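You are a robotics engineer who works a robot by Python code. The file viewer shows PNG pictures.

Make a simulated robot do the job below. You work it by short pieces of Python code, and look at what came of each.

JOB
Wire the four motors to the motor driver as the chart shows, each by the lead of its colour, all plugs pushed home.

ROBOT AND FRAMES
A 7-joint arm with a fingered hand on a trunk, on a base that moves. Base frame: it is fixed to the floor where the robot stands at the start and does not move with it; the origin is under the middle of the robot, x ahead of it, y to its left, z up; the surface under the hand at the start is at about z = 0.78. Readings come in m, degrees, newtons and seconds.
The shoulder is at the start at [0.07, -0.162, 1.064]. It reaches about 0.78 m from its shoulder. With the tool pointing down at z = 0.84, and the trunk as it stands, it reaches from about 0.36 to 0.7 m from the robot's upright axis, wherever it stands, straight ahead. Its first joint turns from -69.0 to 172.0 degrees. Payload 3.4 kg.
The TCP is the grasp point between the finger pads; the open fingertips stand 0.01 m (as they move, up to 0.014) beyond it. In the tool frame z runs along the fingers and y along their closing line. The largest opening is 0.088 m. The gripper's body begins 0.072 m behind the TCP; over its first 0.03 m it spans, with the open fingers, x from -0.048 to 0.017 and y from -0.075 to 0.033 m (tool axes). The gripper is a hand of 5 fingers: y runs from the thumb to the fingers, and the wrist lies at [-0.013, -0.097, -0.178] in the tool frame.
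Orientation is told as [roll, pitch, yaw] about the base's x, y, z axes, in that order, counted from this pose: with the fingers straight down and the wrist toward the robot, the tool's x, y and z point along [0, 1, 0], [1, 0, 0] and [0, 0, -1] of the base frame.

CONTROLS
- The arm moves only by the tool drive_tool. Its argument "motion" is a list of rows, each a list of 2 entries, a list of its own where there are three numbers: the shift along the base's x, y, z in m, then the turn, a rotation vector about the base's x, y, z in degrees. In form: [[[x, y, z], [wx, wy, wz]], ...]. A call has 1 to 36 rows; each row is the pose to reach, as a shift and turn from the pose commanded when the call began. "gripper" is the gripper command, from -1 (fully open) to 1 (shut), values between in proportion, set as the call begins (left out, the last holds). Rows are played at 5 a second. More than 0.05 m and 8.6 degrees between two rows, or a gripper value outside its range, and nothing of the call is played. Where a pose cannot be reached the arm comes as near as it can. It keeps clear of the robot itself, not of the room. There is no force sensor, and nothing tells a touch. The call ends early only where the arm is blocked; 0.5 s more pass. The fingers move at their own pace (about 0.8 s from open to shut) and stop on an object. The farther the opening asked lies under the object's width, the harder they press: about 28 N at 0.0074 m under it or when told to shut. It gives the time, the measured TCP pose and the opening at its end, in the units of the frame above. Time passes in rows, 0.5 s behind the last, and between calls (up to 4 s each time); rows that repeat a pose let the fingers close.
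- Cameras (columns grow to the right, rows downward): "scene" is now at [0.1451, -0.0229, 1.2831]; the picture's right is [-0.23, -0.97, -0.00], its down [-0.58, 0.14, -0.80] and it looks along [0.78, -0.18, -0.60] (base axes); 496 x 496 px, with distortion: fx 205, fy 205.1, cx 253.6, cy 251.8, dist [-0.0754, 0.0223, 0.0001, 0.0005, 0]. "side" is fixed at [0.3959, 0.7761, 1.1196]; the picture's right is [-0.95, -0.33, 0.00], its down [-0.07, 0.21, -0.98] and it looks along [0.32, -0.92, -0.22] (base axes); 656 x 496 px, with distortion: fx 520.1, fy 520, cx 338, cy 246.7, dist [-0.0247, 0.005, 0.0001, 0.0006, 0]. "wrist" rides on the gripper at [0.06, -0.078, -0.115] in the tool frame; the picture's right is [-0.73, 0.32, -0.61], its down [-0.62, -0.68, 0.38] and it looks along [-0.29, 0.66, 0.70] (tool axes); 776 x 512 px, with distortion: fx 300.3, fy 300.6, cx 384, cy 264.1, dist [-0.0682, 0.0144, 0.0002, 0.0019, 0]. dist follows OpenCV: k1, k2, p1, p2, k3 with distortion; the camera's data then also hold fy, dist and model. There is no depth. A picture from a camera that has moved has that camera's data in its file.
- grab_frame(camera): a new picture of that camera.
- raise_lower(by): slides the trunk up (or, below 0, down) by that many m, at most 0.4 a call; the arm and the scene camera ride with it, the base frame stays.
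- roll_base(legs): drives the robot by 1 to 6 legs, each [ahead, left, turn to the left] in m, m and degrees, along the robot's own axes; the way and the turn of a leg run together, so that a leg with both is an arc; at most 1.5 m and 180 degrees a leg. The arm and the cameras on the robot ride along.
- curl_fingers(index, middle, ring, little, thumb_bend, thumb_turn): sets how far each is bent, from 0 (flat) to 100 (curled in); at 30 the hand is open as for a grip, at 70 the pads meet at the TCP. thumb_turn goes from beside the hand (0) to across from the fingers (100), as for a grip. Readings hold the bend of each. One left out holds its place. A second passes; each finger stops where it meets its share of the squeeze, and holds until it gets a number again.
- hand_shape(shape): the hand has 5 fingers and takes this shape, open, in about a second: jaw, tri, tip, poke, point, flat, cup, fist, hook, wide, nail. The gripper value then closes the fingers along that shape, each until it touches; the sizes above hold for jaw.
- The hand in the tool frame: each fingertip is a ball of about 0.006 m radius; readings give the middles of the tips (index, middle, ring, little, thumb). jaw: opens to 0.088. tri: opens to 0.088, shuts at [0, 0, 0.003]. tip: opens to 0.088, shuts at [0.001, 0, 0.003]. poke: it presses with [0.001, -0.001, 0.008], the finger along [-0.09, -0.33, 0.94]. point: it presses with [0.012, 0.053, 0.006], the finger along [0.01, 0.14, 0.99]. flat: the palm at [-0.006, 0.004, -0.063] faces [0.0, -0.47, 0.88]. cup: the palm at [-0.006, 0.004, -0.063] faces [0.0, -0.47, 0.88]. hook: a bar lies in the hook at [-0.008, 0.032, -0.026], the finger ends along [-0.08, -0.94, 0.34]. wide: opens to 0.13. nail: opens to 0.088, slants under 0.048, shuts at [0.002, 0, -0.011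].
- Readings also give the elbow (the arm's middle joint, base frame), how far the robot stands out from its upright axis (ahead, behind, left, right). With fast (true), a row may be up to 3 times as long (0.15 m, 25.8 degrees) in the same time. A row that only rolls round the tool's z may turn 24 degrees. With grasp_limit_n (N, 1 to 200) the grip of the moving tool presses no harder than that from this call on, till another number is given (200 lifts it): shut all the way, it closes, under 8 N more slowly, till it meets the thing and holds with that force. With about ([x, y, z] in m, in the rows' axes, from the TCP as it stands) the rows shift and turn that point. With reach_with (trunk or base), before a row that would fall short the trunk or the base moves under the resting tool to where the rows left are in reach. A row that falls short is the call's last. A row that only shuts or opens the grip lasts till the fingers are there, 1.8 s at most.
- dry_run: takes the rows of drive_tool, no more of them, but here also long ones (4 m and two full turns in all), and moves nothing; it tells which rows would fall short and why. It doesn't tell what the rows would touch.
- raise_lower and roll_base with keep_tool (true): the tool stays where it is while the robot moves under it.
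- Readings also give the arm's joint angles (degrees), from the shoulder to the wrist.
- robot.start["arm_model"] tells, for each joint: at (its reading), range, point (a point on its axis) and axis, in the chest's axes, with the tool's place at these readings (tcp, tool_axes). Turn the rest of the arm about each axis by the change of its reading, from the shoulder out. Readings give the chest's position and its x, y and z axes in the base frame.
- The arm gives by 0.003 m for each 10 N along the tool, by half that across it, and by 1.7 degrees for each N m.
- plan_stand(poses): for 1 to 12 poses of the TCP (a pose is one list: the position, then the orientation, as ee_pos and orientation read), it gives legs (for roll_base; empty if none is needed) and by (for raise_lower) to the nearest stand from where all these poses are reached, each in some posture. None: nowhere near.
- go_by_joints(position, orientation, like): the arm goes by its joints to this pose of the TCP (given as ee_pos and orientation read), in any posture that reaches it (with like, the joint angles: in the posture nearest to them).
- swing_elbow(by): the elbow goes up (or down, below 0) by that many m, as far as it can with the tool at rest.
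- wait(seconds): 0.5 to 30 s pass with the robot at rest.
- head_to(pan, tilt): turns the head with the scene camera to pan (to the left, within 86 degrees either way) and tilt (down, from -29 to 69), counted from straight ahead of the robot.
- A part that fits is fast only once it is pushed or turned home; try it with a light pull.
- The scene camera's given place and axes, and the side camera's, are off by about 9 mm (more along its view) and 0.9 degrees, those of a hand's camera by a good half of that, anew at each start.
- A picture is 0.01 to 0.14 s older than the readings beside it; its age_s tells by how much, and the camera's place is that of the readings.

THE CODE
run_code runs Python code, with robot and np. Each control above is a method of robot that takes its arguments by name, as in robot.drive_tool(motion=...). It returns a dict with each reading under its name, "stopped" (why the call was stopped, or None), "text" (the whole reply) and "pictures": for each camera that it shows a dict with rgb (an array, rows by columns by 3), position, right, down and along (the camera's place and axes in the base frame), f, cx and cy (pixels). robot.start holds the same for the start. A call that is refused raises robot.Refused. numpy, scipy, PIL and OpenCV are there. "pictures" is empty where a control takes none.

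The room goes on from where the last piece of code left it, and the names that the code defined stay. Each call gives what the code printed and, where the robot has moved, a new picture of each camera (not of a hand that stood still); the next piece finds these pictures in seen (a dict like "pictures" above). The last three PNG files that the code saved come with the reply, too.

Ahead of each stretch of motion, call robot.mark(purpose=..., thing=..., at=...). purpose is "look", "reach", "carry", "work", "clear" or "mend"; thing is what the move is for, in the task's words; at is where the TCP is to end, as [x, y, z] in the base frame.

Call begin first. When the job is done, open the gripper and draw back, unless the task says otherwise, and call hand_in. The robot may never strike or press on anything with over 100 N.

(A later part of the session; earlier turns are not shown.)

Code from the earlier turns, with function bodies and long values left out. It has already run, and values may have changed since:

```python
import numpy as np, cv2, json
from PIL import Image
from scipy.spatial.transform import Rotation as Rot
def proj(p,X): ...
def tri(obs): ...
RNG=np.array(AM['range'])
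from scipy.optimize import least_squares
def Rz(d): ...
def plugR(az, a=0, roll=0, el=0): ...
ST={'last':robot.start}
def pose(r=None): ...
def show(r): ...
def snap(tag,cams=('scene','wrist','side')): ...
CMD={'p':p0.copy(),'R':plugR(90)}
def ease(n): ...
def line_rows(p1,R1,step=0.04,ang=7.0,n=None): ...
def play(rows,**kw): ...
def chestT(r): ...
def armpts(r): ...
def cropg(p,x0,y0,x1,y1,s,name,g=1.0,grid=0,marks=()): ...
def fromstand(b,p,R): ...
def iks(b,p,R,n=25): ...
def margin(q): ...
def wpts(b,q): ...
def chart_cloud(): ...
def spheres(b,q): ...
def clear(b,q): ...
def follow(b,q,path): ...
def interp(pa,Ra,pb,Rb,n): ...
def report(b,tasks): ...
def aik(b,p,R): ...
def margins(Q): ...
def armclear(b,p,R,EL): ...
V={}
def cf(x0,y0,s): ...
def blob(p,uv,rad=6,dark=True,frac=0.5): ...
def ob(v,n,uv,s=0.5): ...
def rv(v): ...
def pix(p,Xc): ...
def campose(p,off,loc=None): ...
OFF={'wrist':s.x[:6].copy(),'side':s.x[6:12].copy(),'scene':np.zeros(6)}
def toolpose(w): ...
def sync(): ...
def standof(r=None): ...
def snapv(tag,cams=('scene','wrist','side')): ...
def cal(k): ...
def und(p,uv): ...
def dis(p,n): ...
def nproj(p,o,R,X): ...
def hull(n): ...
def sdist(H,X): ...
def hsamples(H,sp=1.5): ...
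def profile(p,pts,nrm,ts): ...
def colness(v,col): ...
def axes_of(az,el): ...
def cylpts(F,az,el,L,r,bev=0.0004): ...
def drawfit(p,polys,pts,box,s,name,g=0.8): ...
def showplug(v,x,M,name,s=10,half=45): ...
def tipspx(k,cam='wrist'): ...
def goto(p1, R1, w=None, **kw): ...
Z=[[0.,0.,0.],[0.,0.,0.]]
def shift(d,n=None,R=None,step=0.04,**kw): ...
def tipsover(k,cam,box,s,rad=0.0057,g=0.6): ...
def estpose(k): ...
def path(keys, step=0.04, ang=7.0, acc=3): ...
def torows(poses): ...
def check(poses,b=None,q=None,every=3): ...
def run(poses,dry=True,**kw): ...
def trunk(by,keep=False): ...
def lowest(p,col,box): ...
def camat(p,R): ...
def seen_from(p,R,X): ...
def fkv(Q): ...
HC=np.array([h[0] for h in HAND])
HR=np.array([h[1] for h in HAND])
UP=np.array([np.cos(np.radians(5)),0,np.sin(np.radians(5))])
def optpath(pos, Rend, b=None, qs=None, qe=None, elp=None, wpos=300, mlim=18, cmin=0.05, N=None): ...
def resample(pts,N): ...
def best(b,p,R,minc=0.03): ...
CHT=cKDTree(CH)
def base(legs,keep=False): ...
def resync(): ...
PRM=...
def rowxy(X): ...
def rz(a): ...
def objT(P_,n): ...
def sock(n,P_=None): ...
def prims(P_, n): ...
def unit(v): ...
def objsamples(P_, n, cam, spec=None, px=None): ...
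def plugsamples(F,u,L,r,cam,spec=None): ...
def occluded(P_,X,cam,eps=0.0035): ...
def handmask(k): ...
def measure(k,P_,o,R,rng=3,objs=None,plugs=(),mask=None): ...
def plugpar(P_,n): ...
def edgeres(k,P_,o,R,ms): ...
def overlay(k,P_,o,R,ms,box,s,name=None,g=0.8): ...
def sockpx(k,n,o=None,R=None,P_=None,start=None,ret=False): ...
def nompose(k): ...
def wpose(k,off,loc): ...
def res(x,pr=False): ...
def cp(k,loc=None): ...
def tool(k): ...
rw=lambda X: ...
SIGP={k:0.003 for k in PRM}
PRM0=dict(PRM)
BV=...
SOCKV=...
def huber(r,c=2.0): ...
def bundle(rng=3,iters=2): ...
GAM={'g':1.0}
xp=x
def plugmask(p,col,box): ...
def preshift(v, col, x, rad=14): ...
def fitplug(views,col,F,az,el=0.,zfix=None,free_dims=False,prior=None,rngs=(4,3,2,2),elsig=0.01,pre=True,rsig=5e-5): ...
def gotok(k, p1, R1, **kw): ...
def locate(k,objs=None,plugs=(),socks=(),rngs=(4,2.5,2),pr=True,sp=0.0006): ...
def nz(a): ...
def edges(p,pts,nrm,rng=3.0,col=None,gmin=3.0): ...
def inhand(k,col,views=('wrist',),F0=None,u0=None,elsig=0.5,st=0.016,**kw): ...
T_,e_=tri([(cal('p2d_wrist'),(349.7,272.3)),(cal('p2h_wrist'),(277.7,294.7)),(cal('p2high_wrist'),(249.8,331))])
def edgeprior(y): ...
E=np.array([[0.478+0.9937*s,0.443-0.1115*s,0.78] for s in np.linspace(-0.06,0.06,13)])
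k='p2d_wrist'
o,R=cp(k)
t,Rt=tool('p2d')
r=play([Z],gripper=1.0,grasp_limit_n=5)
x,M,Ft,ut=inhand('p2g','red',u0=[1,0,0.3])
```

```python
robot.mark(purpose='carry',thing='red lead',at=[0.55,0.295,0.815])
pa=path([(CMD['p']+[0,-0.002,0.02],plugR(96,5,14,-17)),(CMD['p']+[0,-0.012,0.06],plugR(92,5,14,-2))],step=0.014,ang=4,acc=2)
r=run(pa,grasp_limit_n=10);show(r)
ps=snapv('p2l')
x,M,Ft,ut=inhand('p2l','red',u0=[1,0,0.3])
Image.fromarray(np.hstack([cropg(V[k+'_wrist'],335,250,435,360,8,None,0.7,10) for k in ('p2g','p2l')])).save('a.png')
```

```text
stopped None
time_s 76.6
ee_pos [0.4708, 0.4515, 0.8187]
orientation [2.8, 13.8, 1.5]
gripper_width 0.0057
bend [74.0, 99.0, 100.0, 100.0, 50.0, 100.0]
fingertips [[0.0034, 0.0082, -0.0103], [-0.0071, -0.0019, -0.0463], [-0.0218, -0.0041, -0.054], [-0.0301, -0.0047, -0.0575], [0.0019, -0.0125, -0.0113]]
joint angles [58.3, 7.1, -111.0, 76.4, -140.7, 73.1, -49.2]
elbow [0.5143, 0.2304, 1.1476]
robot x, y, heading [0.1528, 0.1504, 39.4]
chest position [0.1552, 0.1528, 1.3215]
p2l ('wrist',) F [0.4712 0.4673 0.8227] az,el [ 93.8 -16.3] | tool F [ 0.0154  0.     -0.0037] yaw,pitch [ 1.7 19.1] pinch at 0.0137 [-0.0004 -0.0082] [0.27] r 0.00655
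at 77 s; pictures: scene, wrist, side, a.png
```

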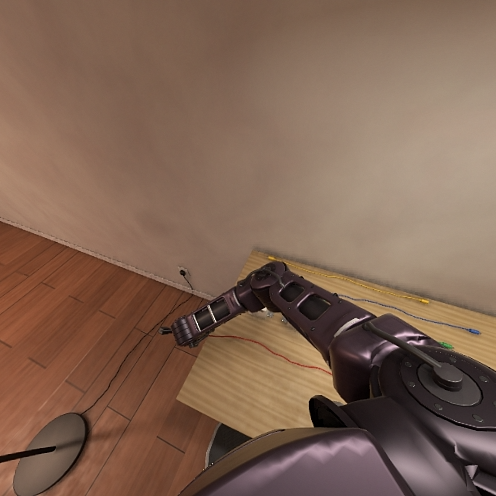

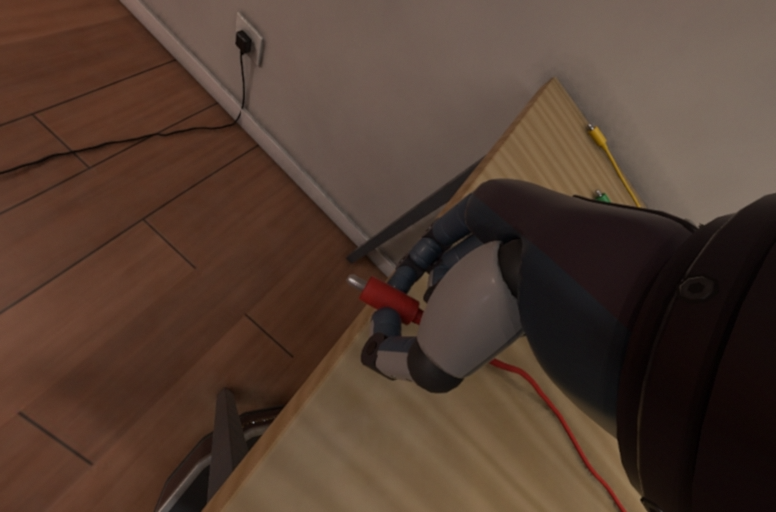

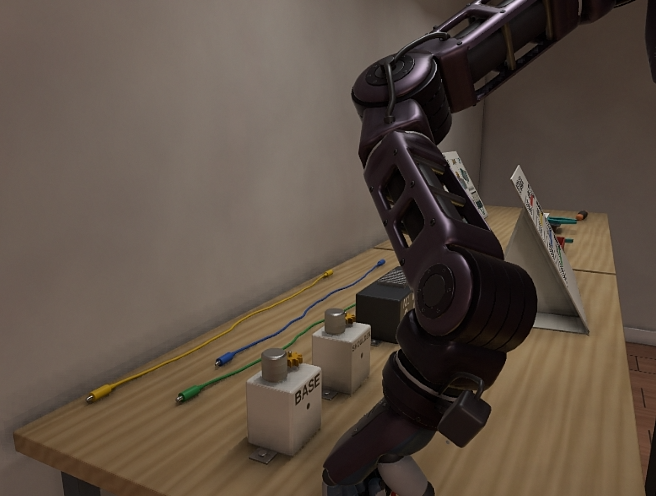

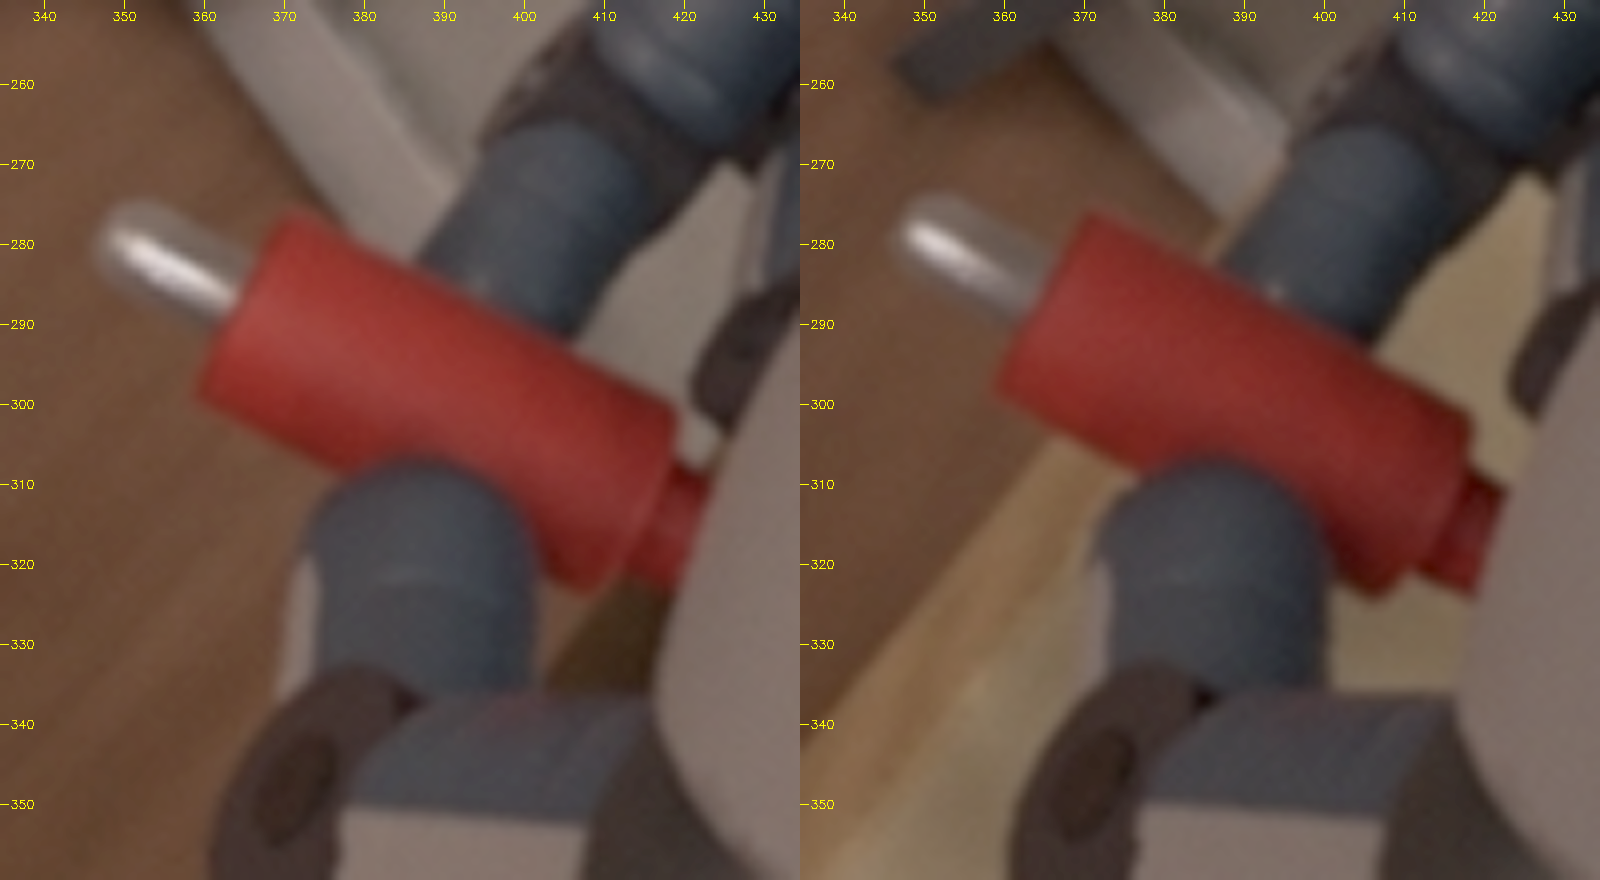

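```python
UP=np.array([np.cos(np.radians(18)),0,np.sin(np.radians(18))])
AZ=np.degrees(PRM['yaw'])
for a_,ro in [(18,0),(18,15),(18,30),(10,15)]:
    R_=plugR(AZ,a_,ro);p_=sock('BASE')-R_@np.array([0.0154,0,-0.005]);x=best(standof(),p_,R_);print(a_,ro,x)
look=np.array([0.505,0.305,0.835]);Rl=plugR(AZ+6,18,15);print(seen_from(look,Rl,[sock('BASE'),sock('SH')]),best(standof(),look,Rl))
pos=resample([[0.47,0.44,1.0],[0.47,0.42,1.19]],5)
Rtop=plugR(80,18,15,45)
keys,Q=optpath(pos,Rtop,elp=np.interp(pos[:,2],[0.82,1.0,1.2],[-15,25,45]),mlim=15,wpos=150)
for k,q_ in zip(keys,Q): print(k[0].round(3),q_.round(0),(k[1]@UP).round(2))
pa=path(keys,step=0.03,ang=6);print(len(pa),robot.dry_run(motion=torows(pa))['text'])
```

```text
18 0 (np.float64(5.852827733249072), array([  69.8211,    5.9561, -140.7515,   62.3299,  -87.462 ,   75.1472,   26.7365]), array([0.5385, 0.2409, 1.1941]), np.float64(0.3240742037849759))
18 15 (np.float64(13.48370284602521), array([  70.7972,   17.7499, -132.9267,   79.2234, -106.005 ,   67.5163,   40.2531]), array([0.5727, 0.1913, 1.2043]), np.float64(0.315364317090989))
18 30 (np.float64(18.317577197620373), array([  66.551 ,   29.302 , -124.557 ,   90.6363, -126.6105,   62.6824,   49.7414]), array([0.5883, 0.1311, 1.1949]), np.float64(0.2934190730238088))
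10 15 (np.float64(15.371789713505223), array([  71.0632,   21.106 , -129.9855,   78.682 , -101.2301,   65.6282,   29.0723]), array([0.5806, 0.1763, 1.2081]), np.float64(0.31269237366738006))
[((np.float64(239.0), np.float64(205.0)), 'vis', 27, 0.18), ((np.float64(378.0), np.float64(79.0)), 'vis', 18, 0.27)] (np.float64(9.58048314157287), array([  74.147 ,    9.9943, -137.4195,   93.5438, -107.7913,   69.881 ,   54.9125]), array([0.5573, 0.23  , 1.2172]), np.float64(0.3247078877119978))
Traceback (most recent call last):
  File "code58", line 9, in <module>
    keys,Q=optpath(pos,Rtop,elp=np.interp(pos[:,2],[0.82,1.0,1.2],[-15,25,45]),mlim=15,wpos=150)
           ~~~~~~~^^^^^^^^^^^^^^^^^^^^^^^^^^^^^^^^^^^^^^^^^^^^^^^^^^^^^^^^^^^^^^^^^^^^^^^^^^^^^^
  File "code34", line 15, in optpath
    if qe is None: qe=best(b,pos[-1],Rend)[1]
                      ~~~~~~~~~~~~~~~~~~~~^^^
TypeError: 'NoneType' object is not subscriptable
at 77 s; pictures: none, as the robot has not moved
```

```python
def optpath(pos,Rend,b=None,qs=None,qe=None,elp=None,axp=None,axw=2.5,wpos=150,mlim=15,cmin=0.05):
    b=b or standof();qs=np.array(ST['last']['joint angles']) if qs is None else qs;pos=np.array(pos,float);N=len(pos)
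    Rb=Rz(b[2]);o=np.array([b[0],b[1],b[3]])
    if qe is None: qe=qs if Rend is None else best(b,pos[-1],Rend)[1]
    def f(x):
        Q=x.reshape(N,7);t,R,pts=fkv(Q);t=t@Rb.T+o;R=Rb@R;pts=pts@Rb.T+o;QQ=np.vstack([qs,Q])
        w=np.full(N,float(wpos));w[-1]=3000
        r=[((t-pos)*w[:,None]).ravel(),(np.diff(QQ,axis=0)/12).ravel(),(np.diff(QQ,2,axis=0)/7).ravel()]
        if Rend is not None: r.append(Rot.from_matrix(R[-1]@Rend.T).as_rotvec()*600)
        r.append((np.clip(mlim-np.minimum(Q-RNG[:,0],RNG[:,1]-Q),0,None)/2.5).ravel())
        if elp is not None: r.append((np.degrees(np.arcsin(np.clip((R@UP)[:,2],-1,1)))-elp)/25)
        if axp is not None: r.append(((R@UP-axp)*axw).ravel())
        s=np.linspace(0,1,5)[None,:,None]
        C=np.concatenate([pts[:,1:2]+(pts[:,3:4]-pts[:,1:2])*s,pts[:,3:4]+(pts[:,5:6]-pts[:,3:4])*s,t[:,None]+np.einsum('nij,kj->nki',R,HC)],1)
        d=CHT.query(C)[0]-np.r_[[0.062]*5,[0.055]*5,HR];r.append((np.clip(cmin-d,0,None)*150).ravel())
        return np.concatenate(r)
    x0=(qs+(qe-qs)*(np.arange(1,N+1)/N)[:,None]).ravel()
    s=least_squares(f,x0,x_scale=10,max_nfev=60);Q=s.x.reshape(N,7);t,R,_=fkv(Q)
    keys=[(Rb@t[i]+o,Rb@R[i]) for i in range(N)];keys[-1]=(pos[-1],keys[-1][1] if Rend is None else Rend)
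    return keys,Q
def axv(az,el): return np.array([axes_of(np.radians(a),np.radians(e))[0] for a,e in zip(az,el)])
def pk(keys,Q):
    for k,q_ in zip(keys,Q): u=k[1]@UP;print(k[0].round(3),q_.round(0),'az,el',np.degrees([np.arctan2(u[1],u[0]),np.arcsin(u[2])]).round(0))
pos=np.array([[0.47,0.45,0.89],[0.47,0.445,0.97],[0.475,0.44,1.05],[0.48,0.43,1.13],[0.485,0.41,1.19],[0.485,0.375,1.16],[0.48,0.35,1.08],[0.475,0.33,1.0],[0.48,0.315,0.92],[0.49,0.308,0.87],[0.505,0.305,0.835]])
keys,Q=optpath(pos,Rl,axp=axv([90,90,90,85,80,70,55,40,25,10,0],[5,25,40,50,55,50,40,30,15,5,0]),axw=4);pk(keys,Q)
pa=path(keys,step=0.03,ang=6.5);print(len(pa),robot.dry_run(motion=torows(keys))['text'])
```

```text
[0.471 0.452 0.888] [  65.   23. -109.   97. -139.   57.  -43.] az,el [96.  3.]
[0.47  0.446 0.969] [  71.   37. -107.  111. -140.   42.  -38.] az,el [94. 19.]
[0.475 0.44  1.05 ] [  76.   47. -107.  120. -142.   28.  -33.] az,el [90. 34.]
[0.48  0.43  1.131] [  81.   55. -106.  125. -144.   15.  -28.] az,el [87. 46.]
[0.485 0.41  1.189] [  86.   62. -107.  129. -146.    6.  -22.] az,el [81. 54.]
[0.486 0.378 1.159] [  86.   67. -113.  131. -147.    4.  -16.] az,el [68. 46.]
[0.481 0.352 1.08 ] [  83.   66. -121.  131. -145.   10.   -6.] az,el [58. 27.]
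[0.476 0.332 0.999] [  81.   60. -126.  128. -140.   23.    6.] az,el [49.  5.]
[0.481 0.315 0.921] [  80.   46. -130.  121. -132.   39.   22.] az,el [ 36. -12.]
[0.491 0.309 0.867] [  78.   29. -132.  110. -120.   55.   38.] az,el [ 17. -14.]
[0.505 0.305 0.835] [  73.   11. -136.   94. -109.   71.   55.] az,el [-0.  0.]
38 every row is in reach
fingertips at the last pose, as now bent (base frame): [[0.506, 0.295, 0.842], [0.485, 0.297, 0.876], [0.469, 0.298, 0.878], [0.46, 0.299, 0.88], [0.505, 0.315, 0.848]]
at 77 s; pictures: scene, wrist, side
```

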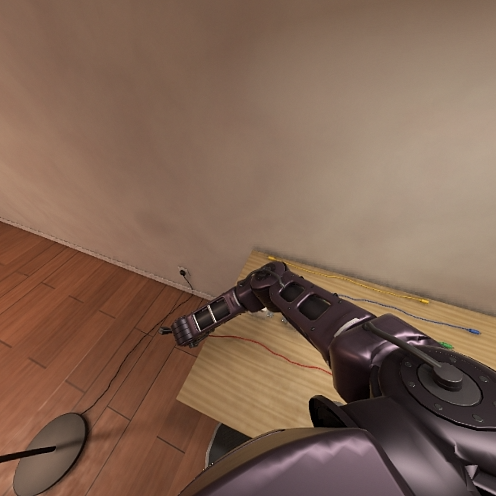

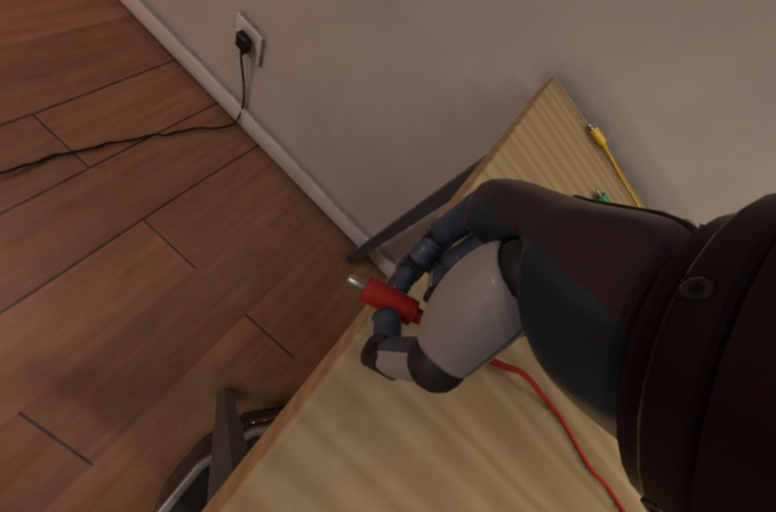

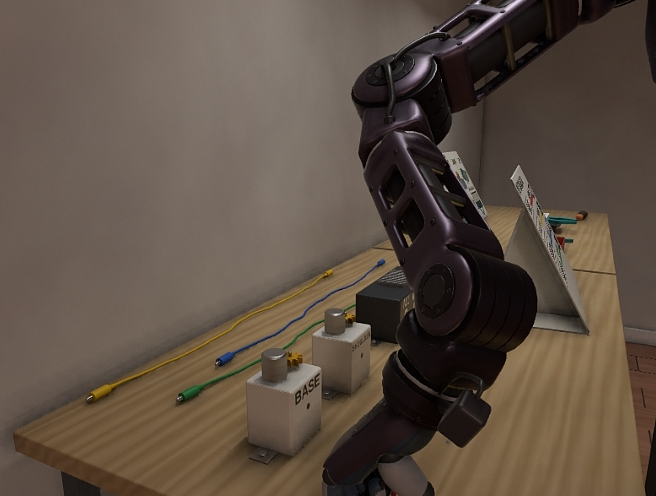

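```python
r=run(path(keys[:5],step=0.03,ang=6.5),gripper=1.0,grasp_limit_n=10);show(r)
ps=snapv('p2t')
x,M,Ft,ut=inhand('p2t','red',u0=[1,0,0.3])
x2,M2,_,_=inhand('p2t','red',('wrist','side'),u0=[1,0,0.3])
showplug('p2t_wrist',x2,M2[0],'a.png',9,50);showplug('p2t_side',x2,M2[1],'b.png',9,50)
```

```text
stopped None
time_s 80.4
ee_pos [0.4871, 0.4117, 1.1867]
orientation [88.7, 30.7, 46.1]
gripper_width 0.0062
bend [74.0, 99.0, 100.0, 100.0, 50.0, 100.0]
fingertips [[0.0033, 0.0063, -0.0101], [-0.0076, -0.002, -0.0476], [-0.0208, -0.0045, -0.0528], [-0.031, -0.0059, -0.0584], [0.0027, -0.0131, -0.0116]]
joint angles [70.9, 63.0, -89.0, 128.7, -118.7, 12.3, -52.9]
elbow [0.5975, -0.0306, 1.2664]
robot x, y, heading [0.1528, 0.1504, 39.4]
chest position [0.1551, 0.1502, 1.3233]
p2t ('wrist',) F [0.4949 0.4133 1.2015] az,el [81.7 54.4] | tool F [ 0.0161 -0.0013 -0.0049] yaw,pitch [-0.4 18.5] pinch at 0.0143 [-0.0012 -0.0094] [0.14] r 0.00653
p2t ('wrist', 'side') F [0.4951 0.4127 1.2021] az,el [82.8 52.9] | tool F [ 0.0164 -0.0019 -0.0055] yaw,pitch [ 0.6 19.8] pinch at 0.0148 [-0.002  -0.0105] [0.13, 0.23] r 0.00648
at 80 s; pictures: scene, wrist, side, a.png, b.png
```

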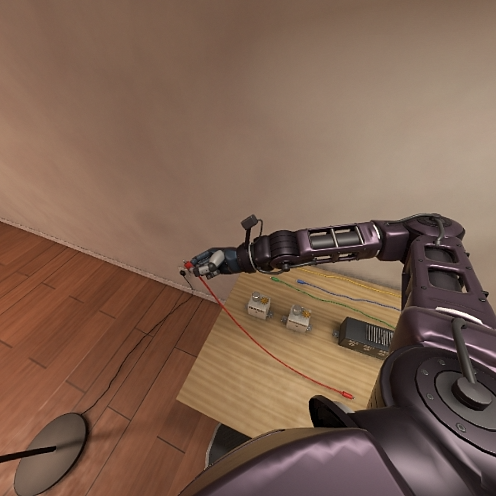

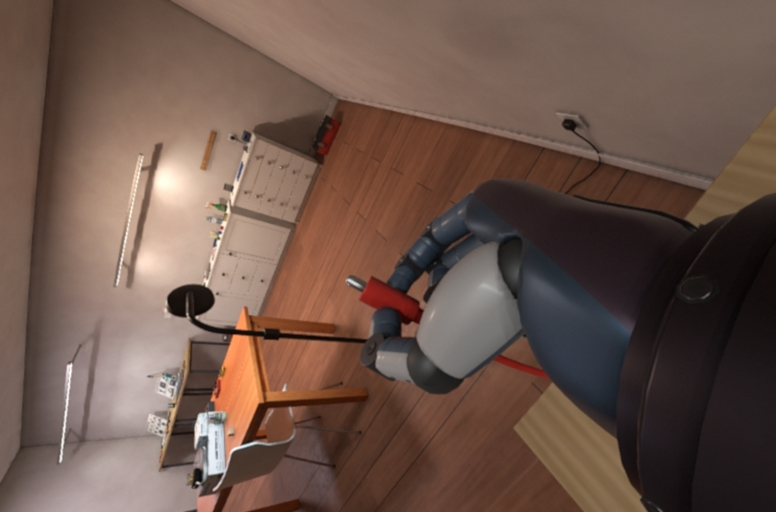

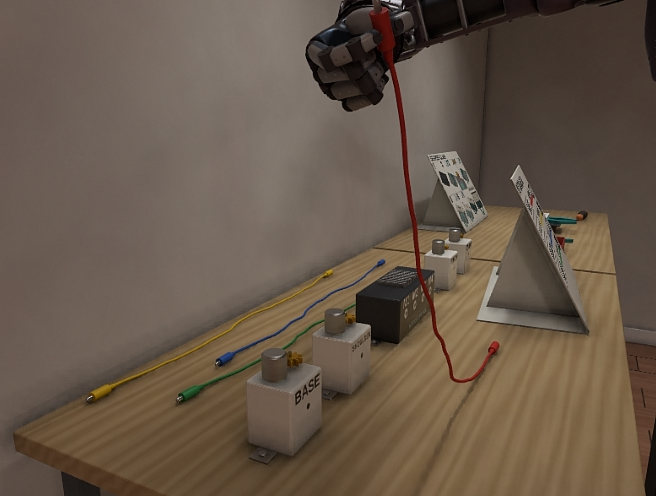

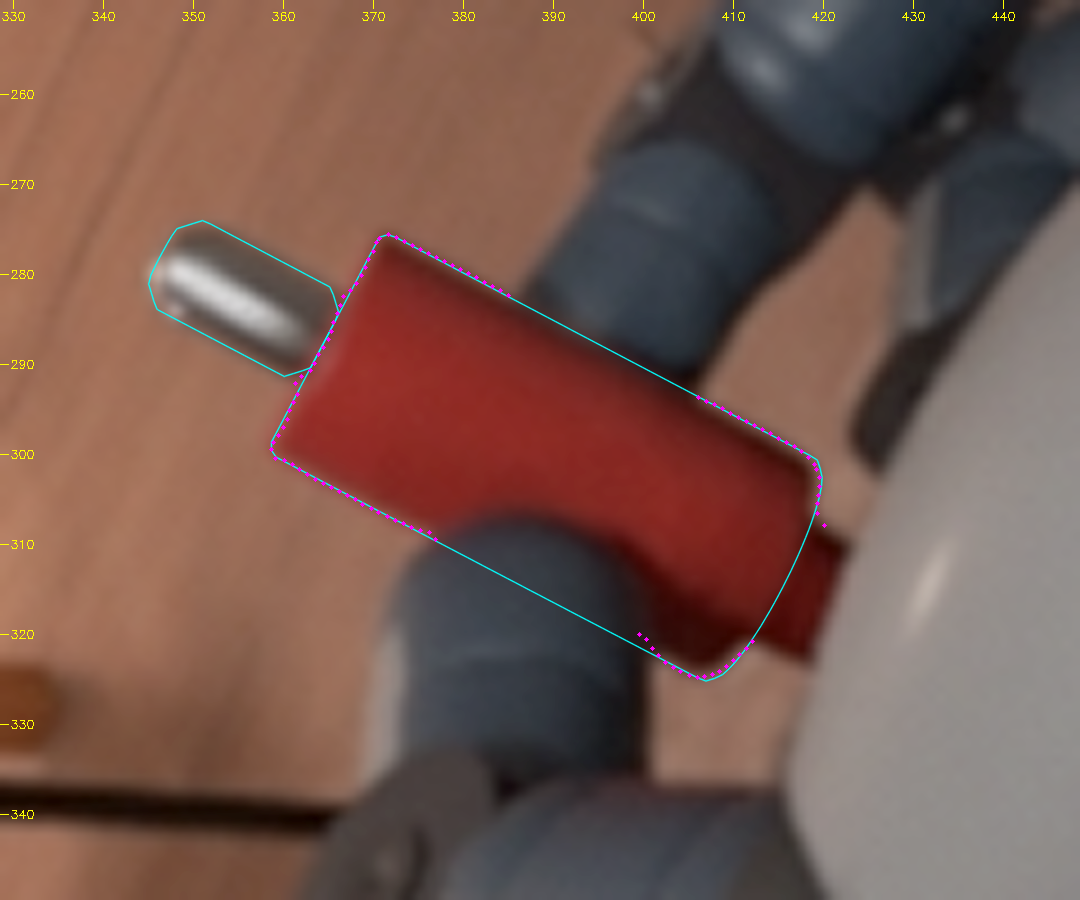

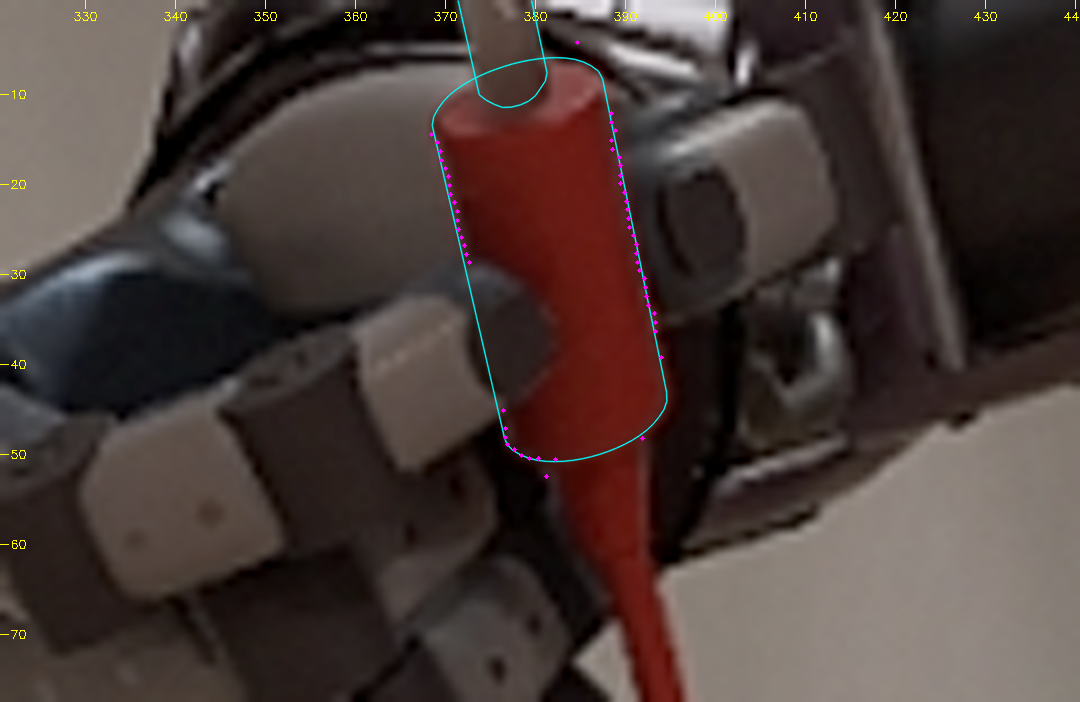

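```python
Ft=np.array([0.0163,-0.0017,-0.0053]);UP=unit(np.array([np.cos(np.radians(19.5)),0,np.sin(np.radians(19.5))]))
NX=Rz(AZ)@np.array([1.,0,0]);NY=Rz(AZ)@np.array([0,1.,0]);NZ=np.array([0,0,1.])
Rl=plugR(AZ,19.5,24);look=sock('BASE')-0.07*NX+0.003*NZ-Rl@Ft;print(look,seen_from(look,Rl,[sock('BASE')]))
pos=np.array([[0.485,0.375,1.15],[0.48,0.35,1.08],[0.475,0.33,1.0],[0.48,0.315,0.92],[0.492,0.304,0.86],look])
keys,Q=optpath(pos,Rl,axp=axv([70,55,40,20,5,-6],[50,40,30,15,5,0]),axw=5);pk(keys,Q)
r=run(path(keys,step=0.03,ang=6.5));show(r)
ps=snapv('b1');ms=locate('b1',socks=['BASE'])
x,M,_,_=inhand('b1','red',F0=Ft,u0=UP)
x2,M2,_,_=inhand('b1','red',('wrist','side'),F0=Ft,u0=UP)
overlay('b1_wrist',PRM,*cp('b1_wrist'),ms,(0,0,560,400),2.8,'a.png');showplug('b1_side',x2,M2[1],'b.png',9,50)
```

```text
[0.5177 0.3006 0.8175] [((np.float64(235.0), np.float64(221.0)), 'vis', 25, 0.16)]
[0.486 0.379 1.148] [  71.   68.  -96.  131. -127.   11.  -39.] az,el [70. 44.]
[0.481 0.352 1.079] [  70.   68. -105.  131. -133.   16.  -22.] az,el [61. 27.]
[0.476 0.331 1.   ] [  69.   62. -112.  128. -136.   27.   -3.] az,el [51.  6.]
[0.481 0.316 0.92 ] [  70.   51. -119.  121. -134.   41.   19.] az,el [ 35. -12.]
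[0.493 0.305 0.857] [  70.   35. -125.  110. -128.   55.   41.] az,el [ 13. -15.]
[0.518 0.301 0.818] [  69.   17. -132.   94. -120.   68.   63.] az,el [-6. -0.]
stopped None
time_s 85.5
ee_pos [0.5197, 0.3001, 0.8169]
orientation [19.7, 24.0, -96.5]
gripper_width 0.0063
bend [75.0, 99.0, 100.0, 100.0, 50.0, 100.0]
fingertips [[0.0033, 0.0063, -0.0101], [-0.0076, -0.002, -0.0476], [-0.0208, -0.0045, -0.0528], [-0.031, -0.0059, -0.0584], [0.0027, -0.0131, -0.0116]]
joint angles [56.5, 24.3, -113.1, 93.5, -130.2, 80.9, 53.4]
elbow [0.5593, 0.1445, 1.1495]
robot x, y, heading [0.1528, 0.1504, 39.4]
chest position [0.1545, 0.1518, 1.3224]
locate b1_wrist [ 0.03  0.47 -0.34] [0.06 0.04 0.04] sd [0.17 0.13 0.15] n 184 med 0.35
b1 ('wrist',) F [0.5324 0.2966 0.8268] az,el [-5.9  3.1] | tool F [ 0.0166 -0.0016 -0.0051] yaw,pitch [-1.8 17. ] pinch at 0.0147 [-0.0012 -0.0094] [0.08] r 0.00649
b1 ('wrist', 'side') F [0.5326 0.2967 0.8275] az,el [-6.5  0.6] | tool F [ 0.017  -0.002  -0.0056] yaw,pitch [-0.3 19.1] pinch at 0.0153 [-0.002  -0.0106] [0.09, 0.5] r 0.00645
at 88 s; pictures: scene, wrist, side, a.png, b.png
```

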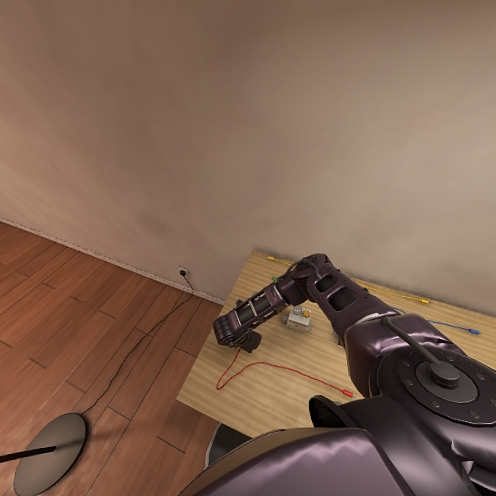

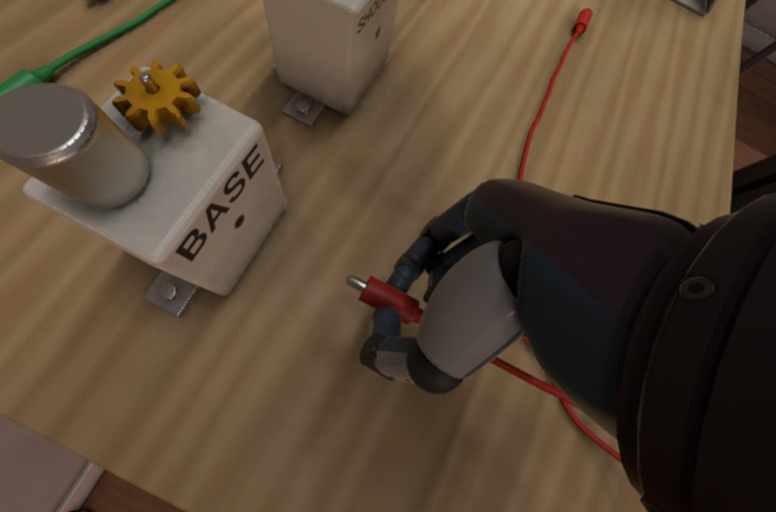

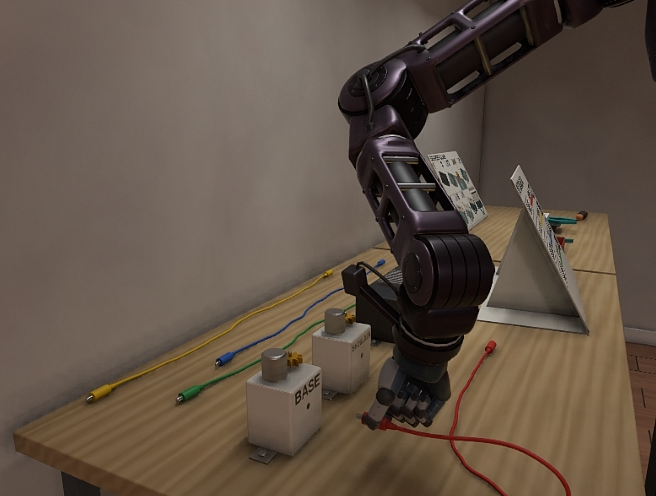

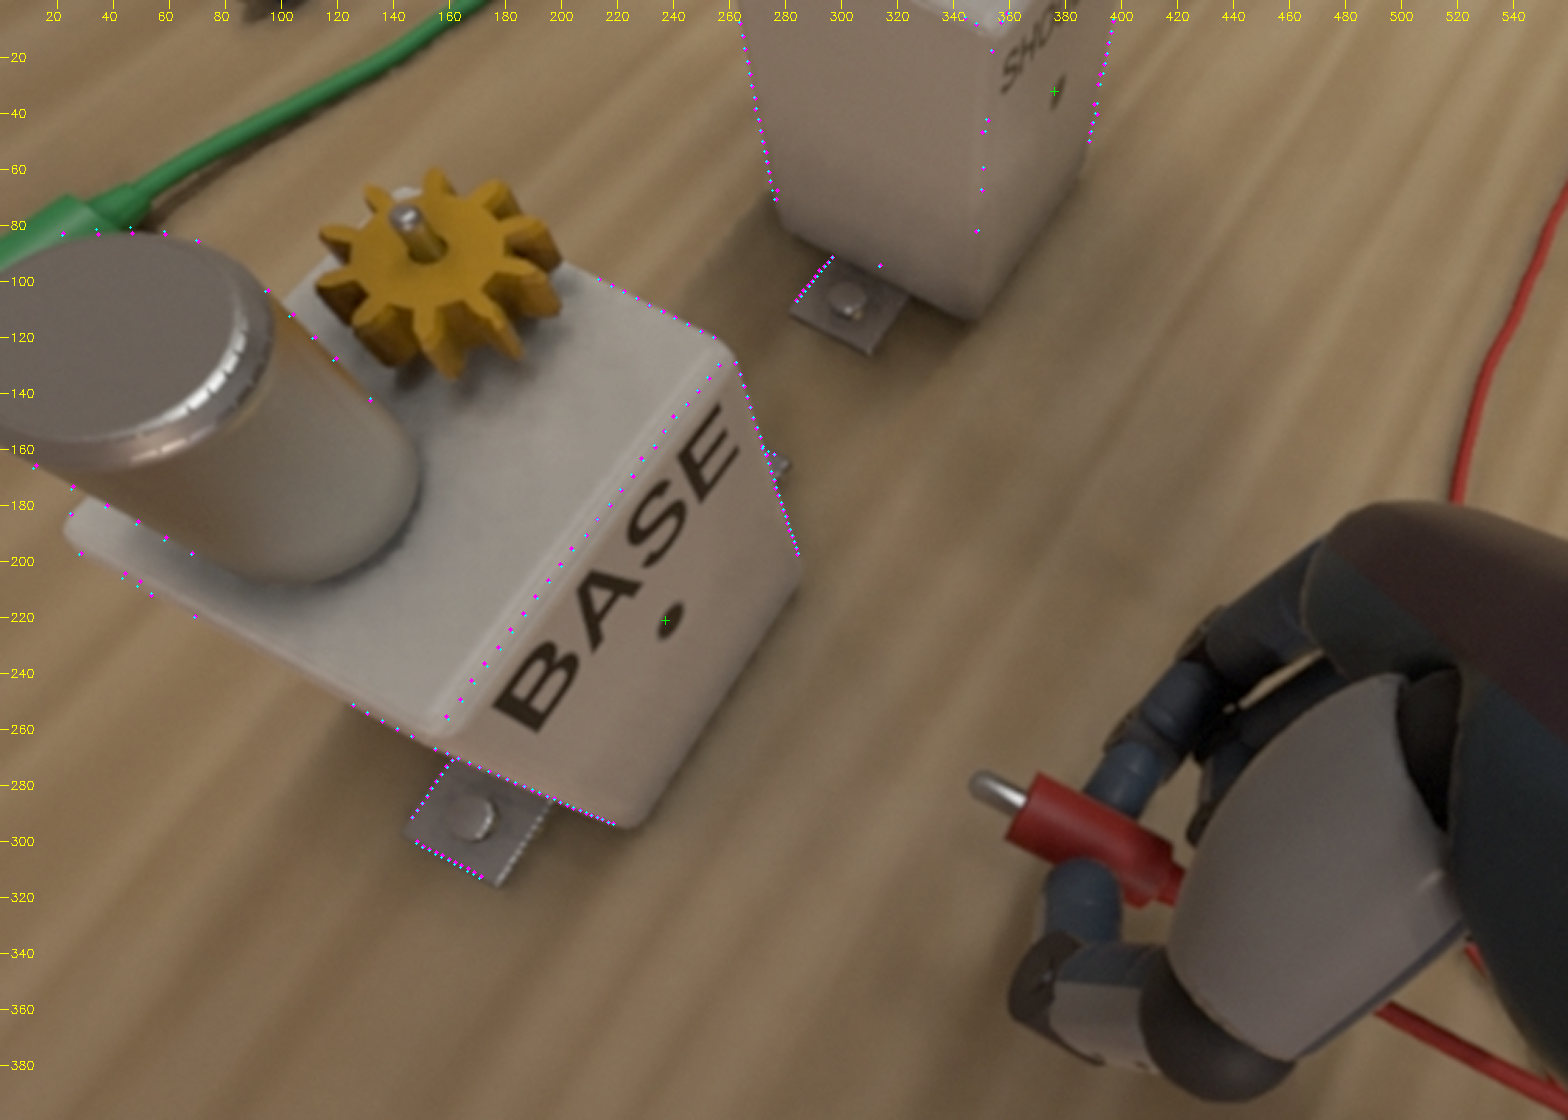

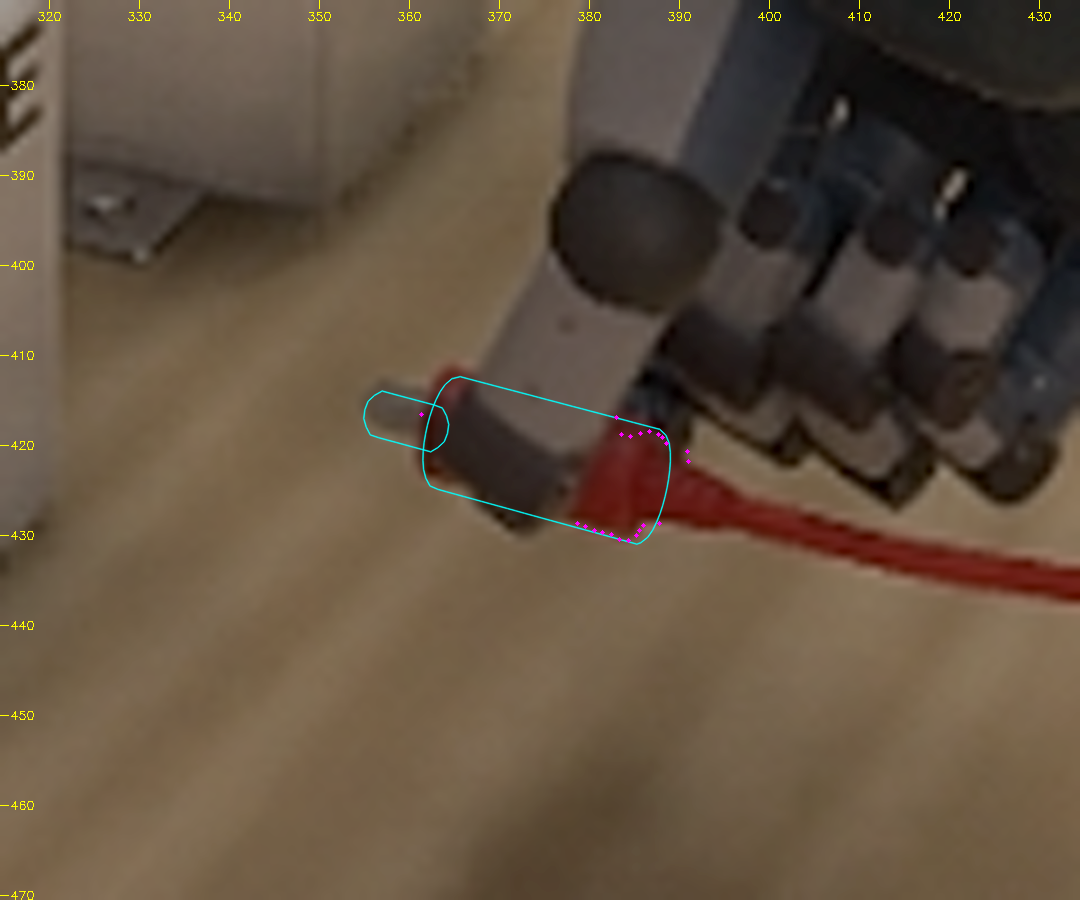

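```python
PRM.update(sx=0.,dsx=0.);PRM0.update(sx=0.,dsx=0.);SIGP.update(sx=0.001,dsx=0.001)
def sock(n,P_=None):
    P_=P_ or PRM
    if n[0]=='M':
        o,R=objT(P_,'DRV');return o+R@np.array([P_['dsx'],(2.5-int(n[1]))*P_['dsp'],0])
    o,R=objT(P_,n);return o+R[:,0]*P_['sx']
BV['b1_wrist']=();SOCKV+=[('b1_wrist','BASE'),('b1_wrist','SH')]
def prep():
    print({k:round(v*1000,2) for k,v in PRM.items() if k[-1]!='a' and k[1:2]!='L'})
    print('wrist',OFF['wrist'][:3]*1000,np.degrees(OFF['wrist'][3:]),'side',OFF['side'][:3]*1000,np.degrees(OFF['side'][3:]))
    print([(k[:-5],n,(sockpx(k,n)-proj(cal(k),sock(n))).round(2).tolist()) for k,n in SOCKV])
for rg in (2.5,2,2): st,sd_=bundle(rg,2)
prep();print(st)
k='b1_wrist';o,R=cp(k);ms=measure(k,PRM,o,R,2);overlay(k,PRM,o,R,ms,(140,110,300,310),7,'a.png')
uv,v,X=sockpx(k,'BASE',ret=True);print((v<v.min()+0).sum(),'hole dia',2*np.sqrt((v>(np.percentile(v,30)+v.max())/2).sum()*0.3**2/np.pi))
```

```text
{'yaw': -112.25, 'zt': 780.11, 'zs': 825.15, 'mw': 69.36, 'md': 58.71, 'mh': 32.08, 'mr': 2.2, 'mo': -0.11, 'cx': 33.52, 'cy': 13.92, 'cr': 13.96, 'cz': 62.52, 't0': 18.12, 't1': 41.15, 'tl': 56.3, 'tt': 2.06, 'dw': 209.46, 'dd': 79.44, 'dh': 32.43, 'dr': 1.82, 'do': 0.38, 'dzs': 825.06, 'dsp': 48.33, 'dt0': 28.0, 'dt1': 51.02, 'dtl': 126.25, 'pr': 6.48, 'BASEx': 564.53, 'BASEy': 353.99, 'SHx': 564.38, 'SHy': 204.01, 'DRVx': 563.92, 'DRVy': -57.08, 'sx': -0.91, 'dsx': 0.19}
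wrist [ 0.2113  6.5935 -1.4678] [ 0.3006 -0.3798 -0.2414] side [ 0.7372 -3.6455  2.8724] [ 0.1051 -0.244  -0.4748]
[('start_', 'BASE', [0.2, 0.05]), ('start_', 'SH', [0.13, 0.01]), ('start_', 'EL', [0.06, 0.11]), ('way1_', 'BASE', [0.12, -1.66]), ('way1_', 'SH', [-0.11, -1.69]), ('way1_', 'M1', [-0.34, -1.59]), ('way1_', 'M2', [-0.23, -1.61]), ('way1_', 'M3', [-0.27, -1.6]), ('way1_', 'M4', [-0.39, -1.51]), ('start', 'BASE', [-0.09, -0.0]), ('start', 'SH', [-0.09, -0.02]), ('start', 'M1', [-0.22, 0.03]), ('start', 'M2', [-0.04, -0.28]), ('start', 'M3', [0.01, 0.02]), ('start', 'M4', [-0.03, -0.02]), ('b1_', 'BASE', [2.66, -0.36]), ('b1_', 'SH', [1.63, -0.21])]
{'start_wrist': (321, 0.61), 'way1_wrist': (430, 0.49), 'way2_wrist': (263, 0.39), 'rh_wrist': (35, 0.27), 'rl_wrist': (47, 0.22), 'rh2_wrist': (35, 0.31), 'rd2_wrist': (25, 0.19), 'rl3_wrist': (83, 0.64), 'rmid_wrist': (454, 0.48), 'rpull_wrist': (328, 0.32), 'turn_wrist': (317, 0.29), 'p2high_wrist': (13, 0.18), 'p2h_wrist': (69, 0.25), 'start_side': (564, 0.57), 'b1_wrist': (188, 0.29), None: (190, 0.37)}
0 hole dia 6.642119407619332
at 88 s; pictures: a.png
```

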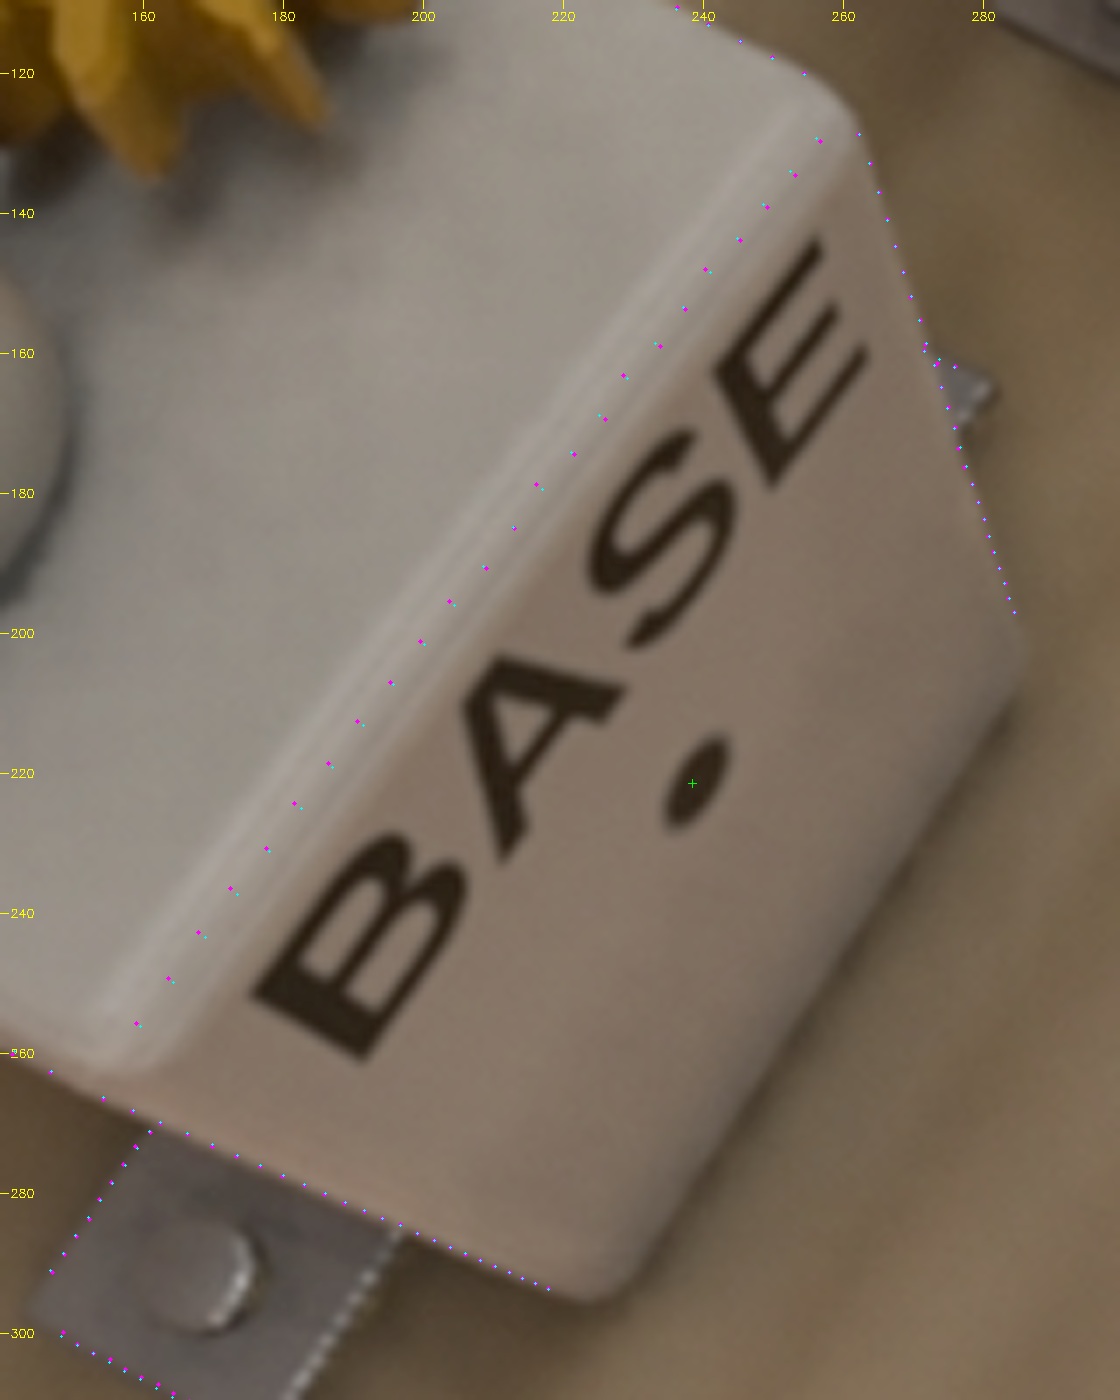

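```python
import inspect, time
names=['snapv','show','play','shift','gotok','path','run','torows','check','trunk','base','resync','plugR','best','optpath','tool','cp','cal','onz','tri','proj','pix','locate','overlay','sock','sockpx','fitplug','inhand','showplug','cropg','tipsover','seen_from','axes_of','prep','standof','axv','pk','resample','aik','plugpar']
def cal(k):
    p=V[k] if isinstance(k,str) else k
    o,R=cp(k);return dict(p,position=o,right=R[:,0],down=R[:,1],along=R[:,2])
prep()
for c in ('wrist','side','scene'): Image.fromarray(V['b1_'+c]['rgb']).save(f'/tmp/{c}.png')
x,M,Ft1,ut1=inhand('b1','red',('wrist',),Ft,UP)
x2,M2,Ft2,ut2=inhand('b1','red',('wrist','side'),Ft,UP)
S=sock('BASE');Bm=np.array([NX,NY,NZ])
print('rel',Bm@(x[:3]-S),Bm@(x2[:3]-S))
```

```text
{'yaw': -112.25, 'zt': 780.11, 'zs': 825.15, 'mw': 69.36, 'md': 58.71, 'mh': 32.08, 'mr': 2.2, 'mo': -0.11, 'cx': 33.52, 'cy': 13.92, 'cr': 13.96, 'cz': 62.52, 't0': 18.12, 't1': 41.15, 'tl': 56.3, 'tt': 2.06, 'dw': 209.46, 'dd': 79.44, 'dh': 32.43, 'dr': 1.82, 'do': 0.38, 'dzs': 825.06, 'dsp': 48.33, 'dt0': 28.0, 'dt1': 51.02, 'dtl': 126.25, 'pr': 6.48, 'BASEx': 564.53, 'BASEy': 353.99, 'SHx': 564.38, 'SHy': 204.01, 'DRVx': 563.92, 'DRVy': -57.08, 'sx': -0.91, 'dsx': 0.19}
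wrist [ 0.2113  6.5935 -1.4678] [ 0.3006 -0.3798 -0.2414] side [ 0.7372 -3.6455  2.8724] [ 0.1051 -0.244  -0.4748]
[('start_', 'BASE', [0.04, -0.06]), ('start_', 'SH', [-0.0, -0.08]), ('start_', 'EL', [0.02, 0.04]), ('way1_', 'BASE', [-0.06, -0.06]), ('way1_', 'SH', [0.01, 0.03]), ('way1_', 'M1', [-0.06, 0.07]), ('way1_', 'M2', [0.06, 0.01]), ('way1_', 'M3', [0.03, -0.01]), ('way1_', 'M4', [-0.09, 0.05]), ('start', 'BASE', [-0.09, -0.0]), ('start', 'SH', [-0.09, -0.02]), ('start', 'M1', [-0.22, 0.03]), ('start', 'M2', [-0.04, -0.28]), ('start', 'M3', [0.01, 0.02]), ('start', 'M4', [-0.03, -0.02]), ('b1_', 'BASE', [0.7, -0.11]), ('b1_', 'SH', [0.02, 0.13])]
b1 ('wrist',) F [0.5325 0.2966 0.8269] az,el [-5.9  3.1] | tool F [ 0.0165 -0.0016 -0.005 ] yaw,pitch [-1.7 17. ] pinch at 0.0147 [-0.0011 -0.0093] [0.08] r 0.00649
b1 ('wrist', 'side') F [0.5328 0.2967 0.8276] az,el [-6.5  0.5] | tool F [ 0.0169 -0.002  -0.0055] yaw,pitch [-0.2 19.2] pinch at 0.0153 [-0.002  -0.0105] [0.1, 0.5] r 0.00645
rel [-0.0677  0.0005  0.0018] [-0.0675  0.0006  0.0025]
at 88 s; pictures: wrist.png, side.png, scene.png
```

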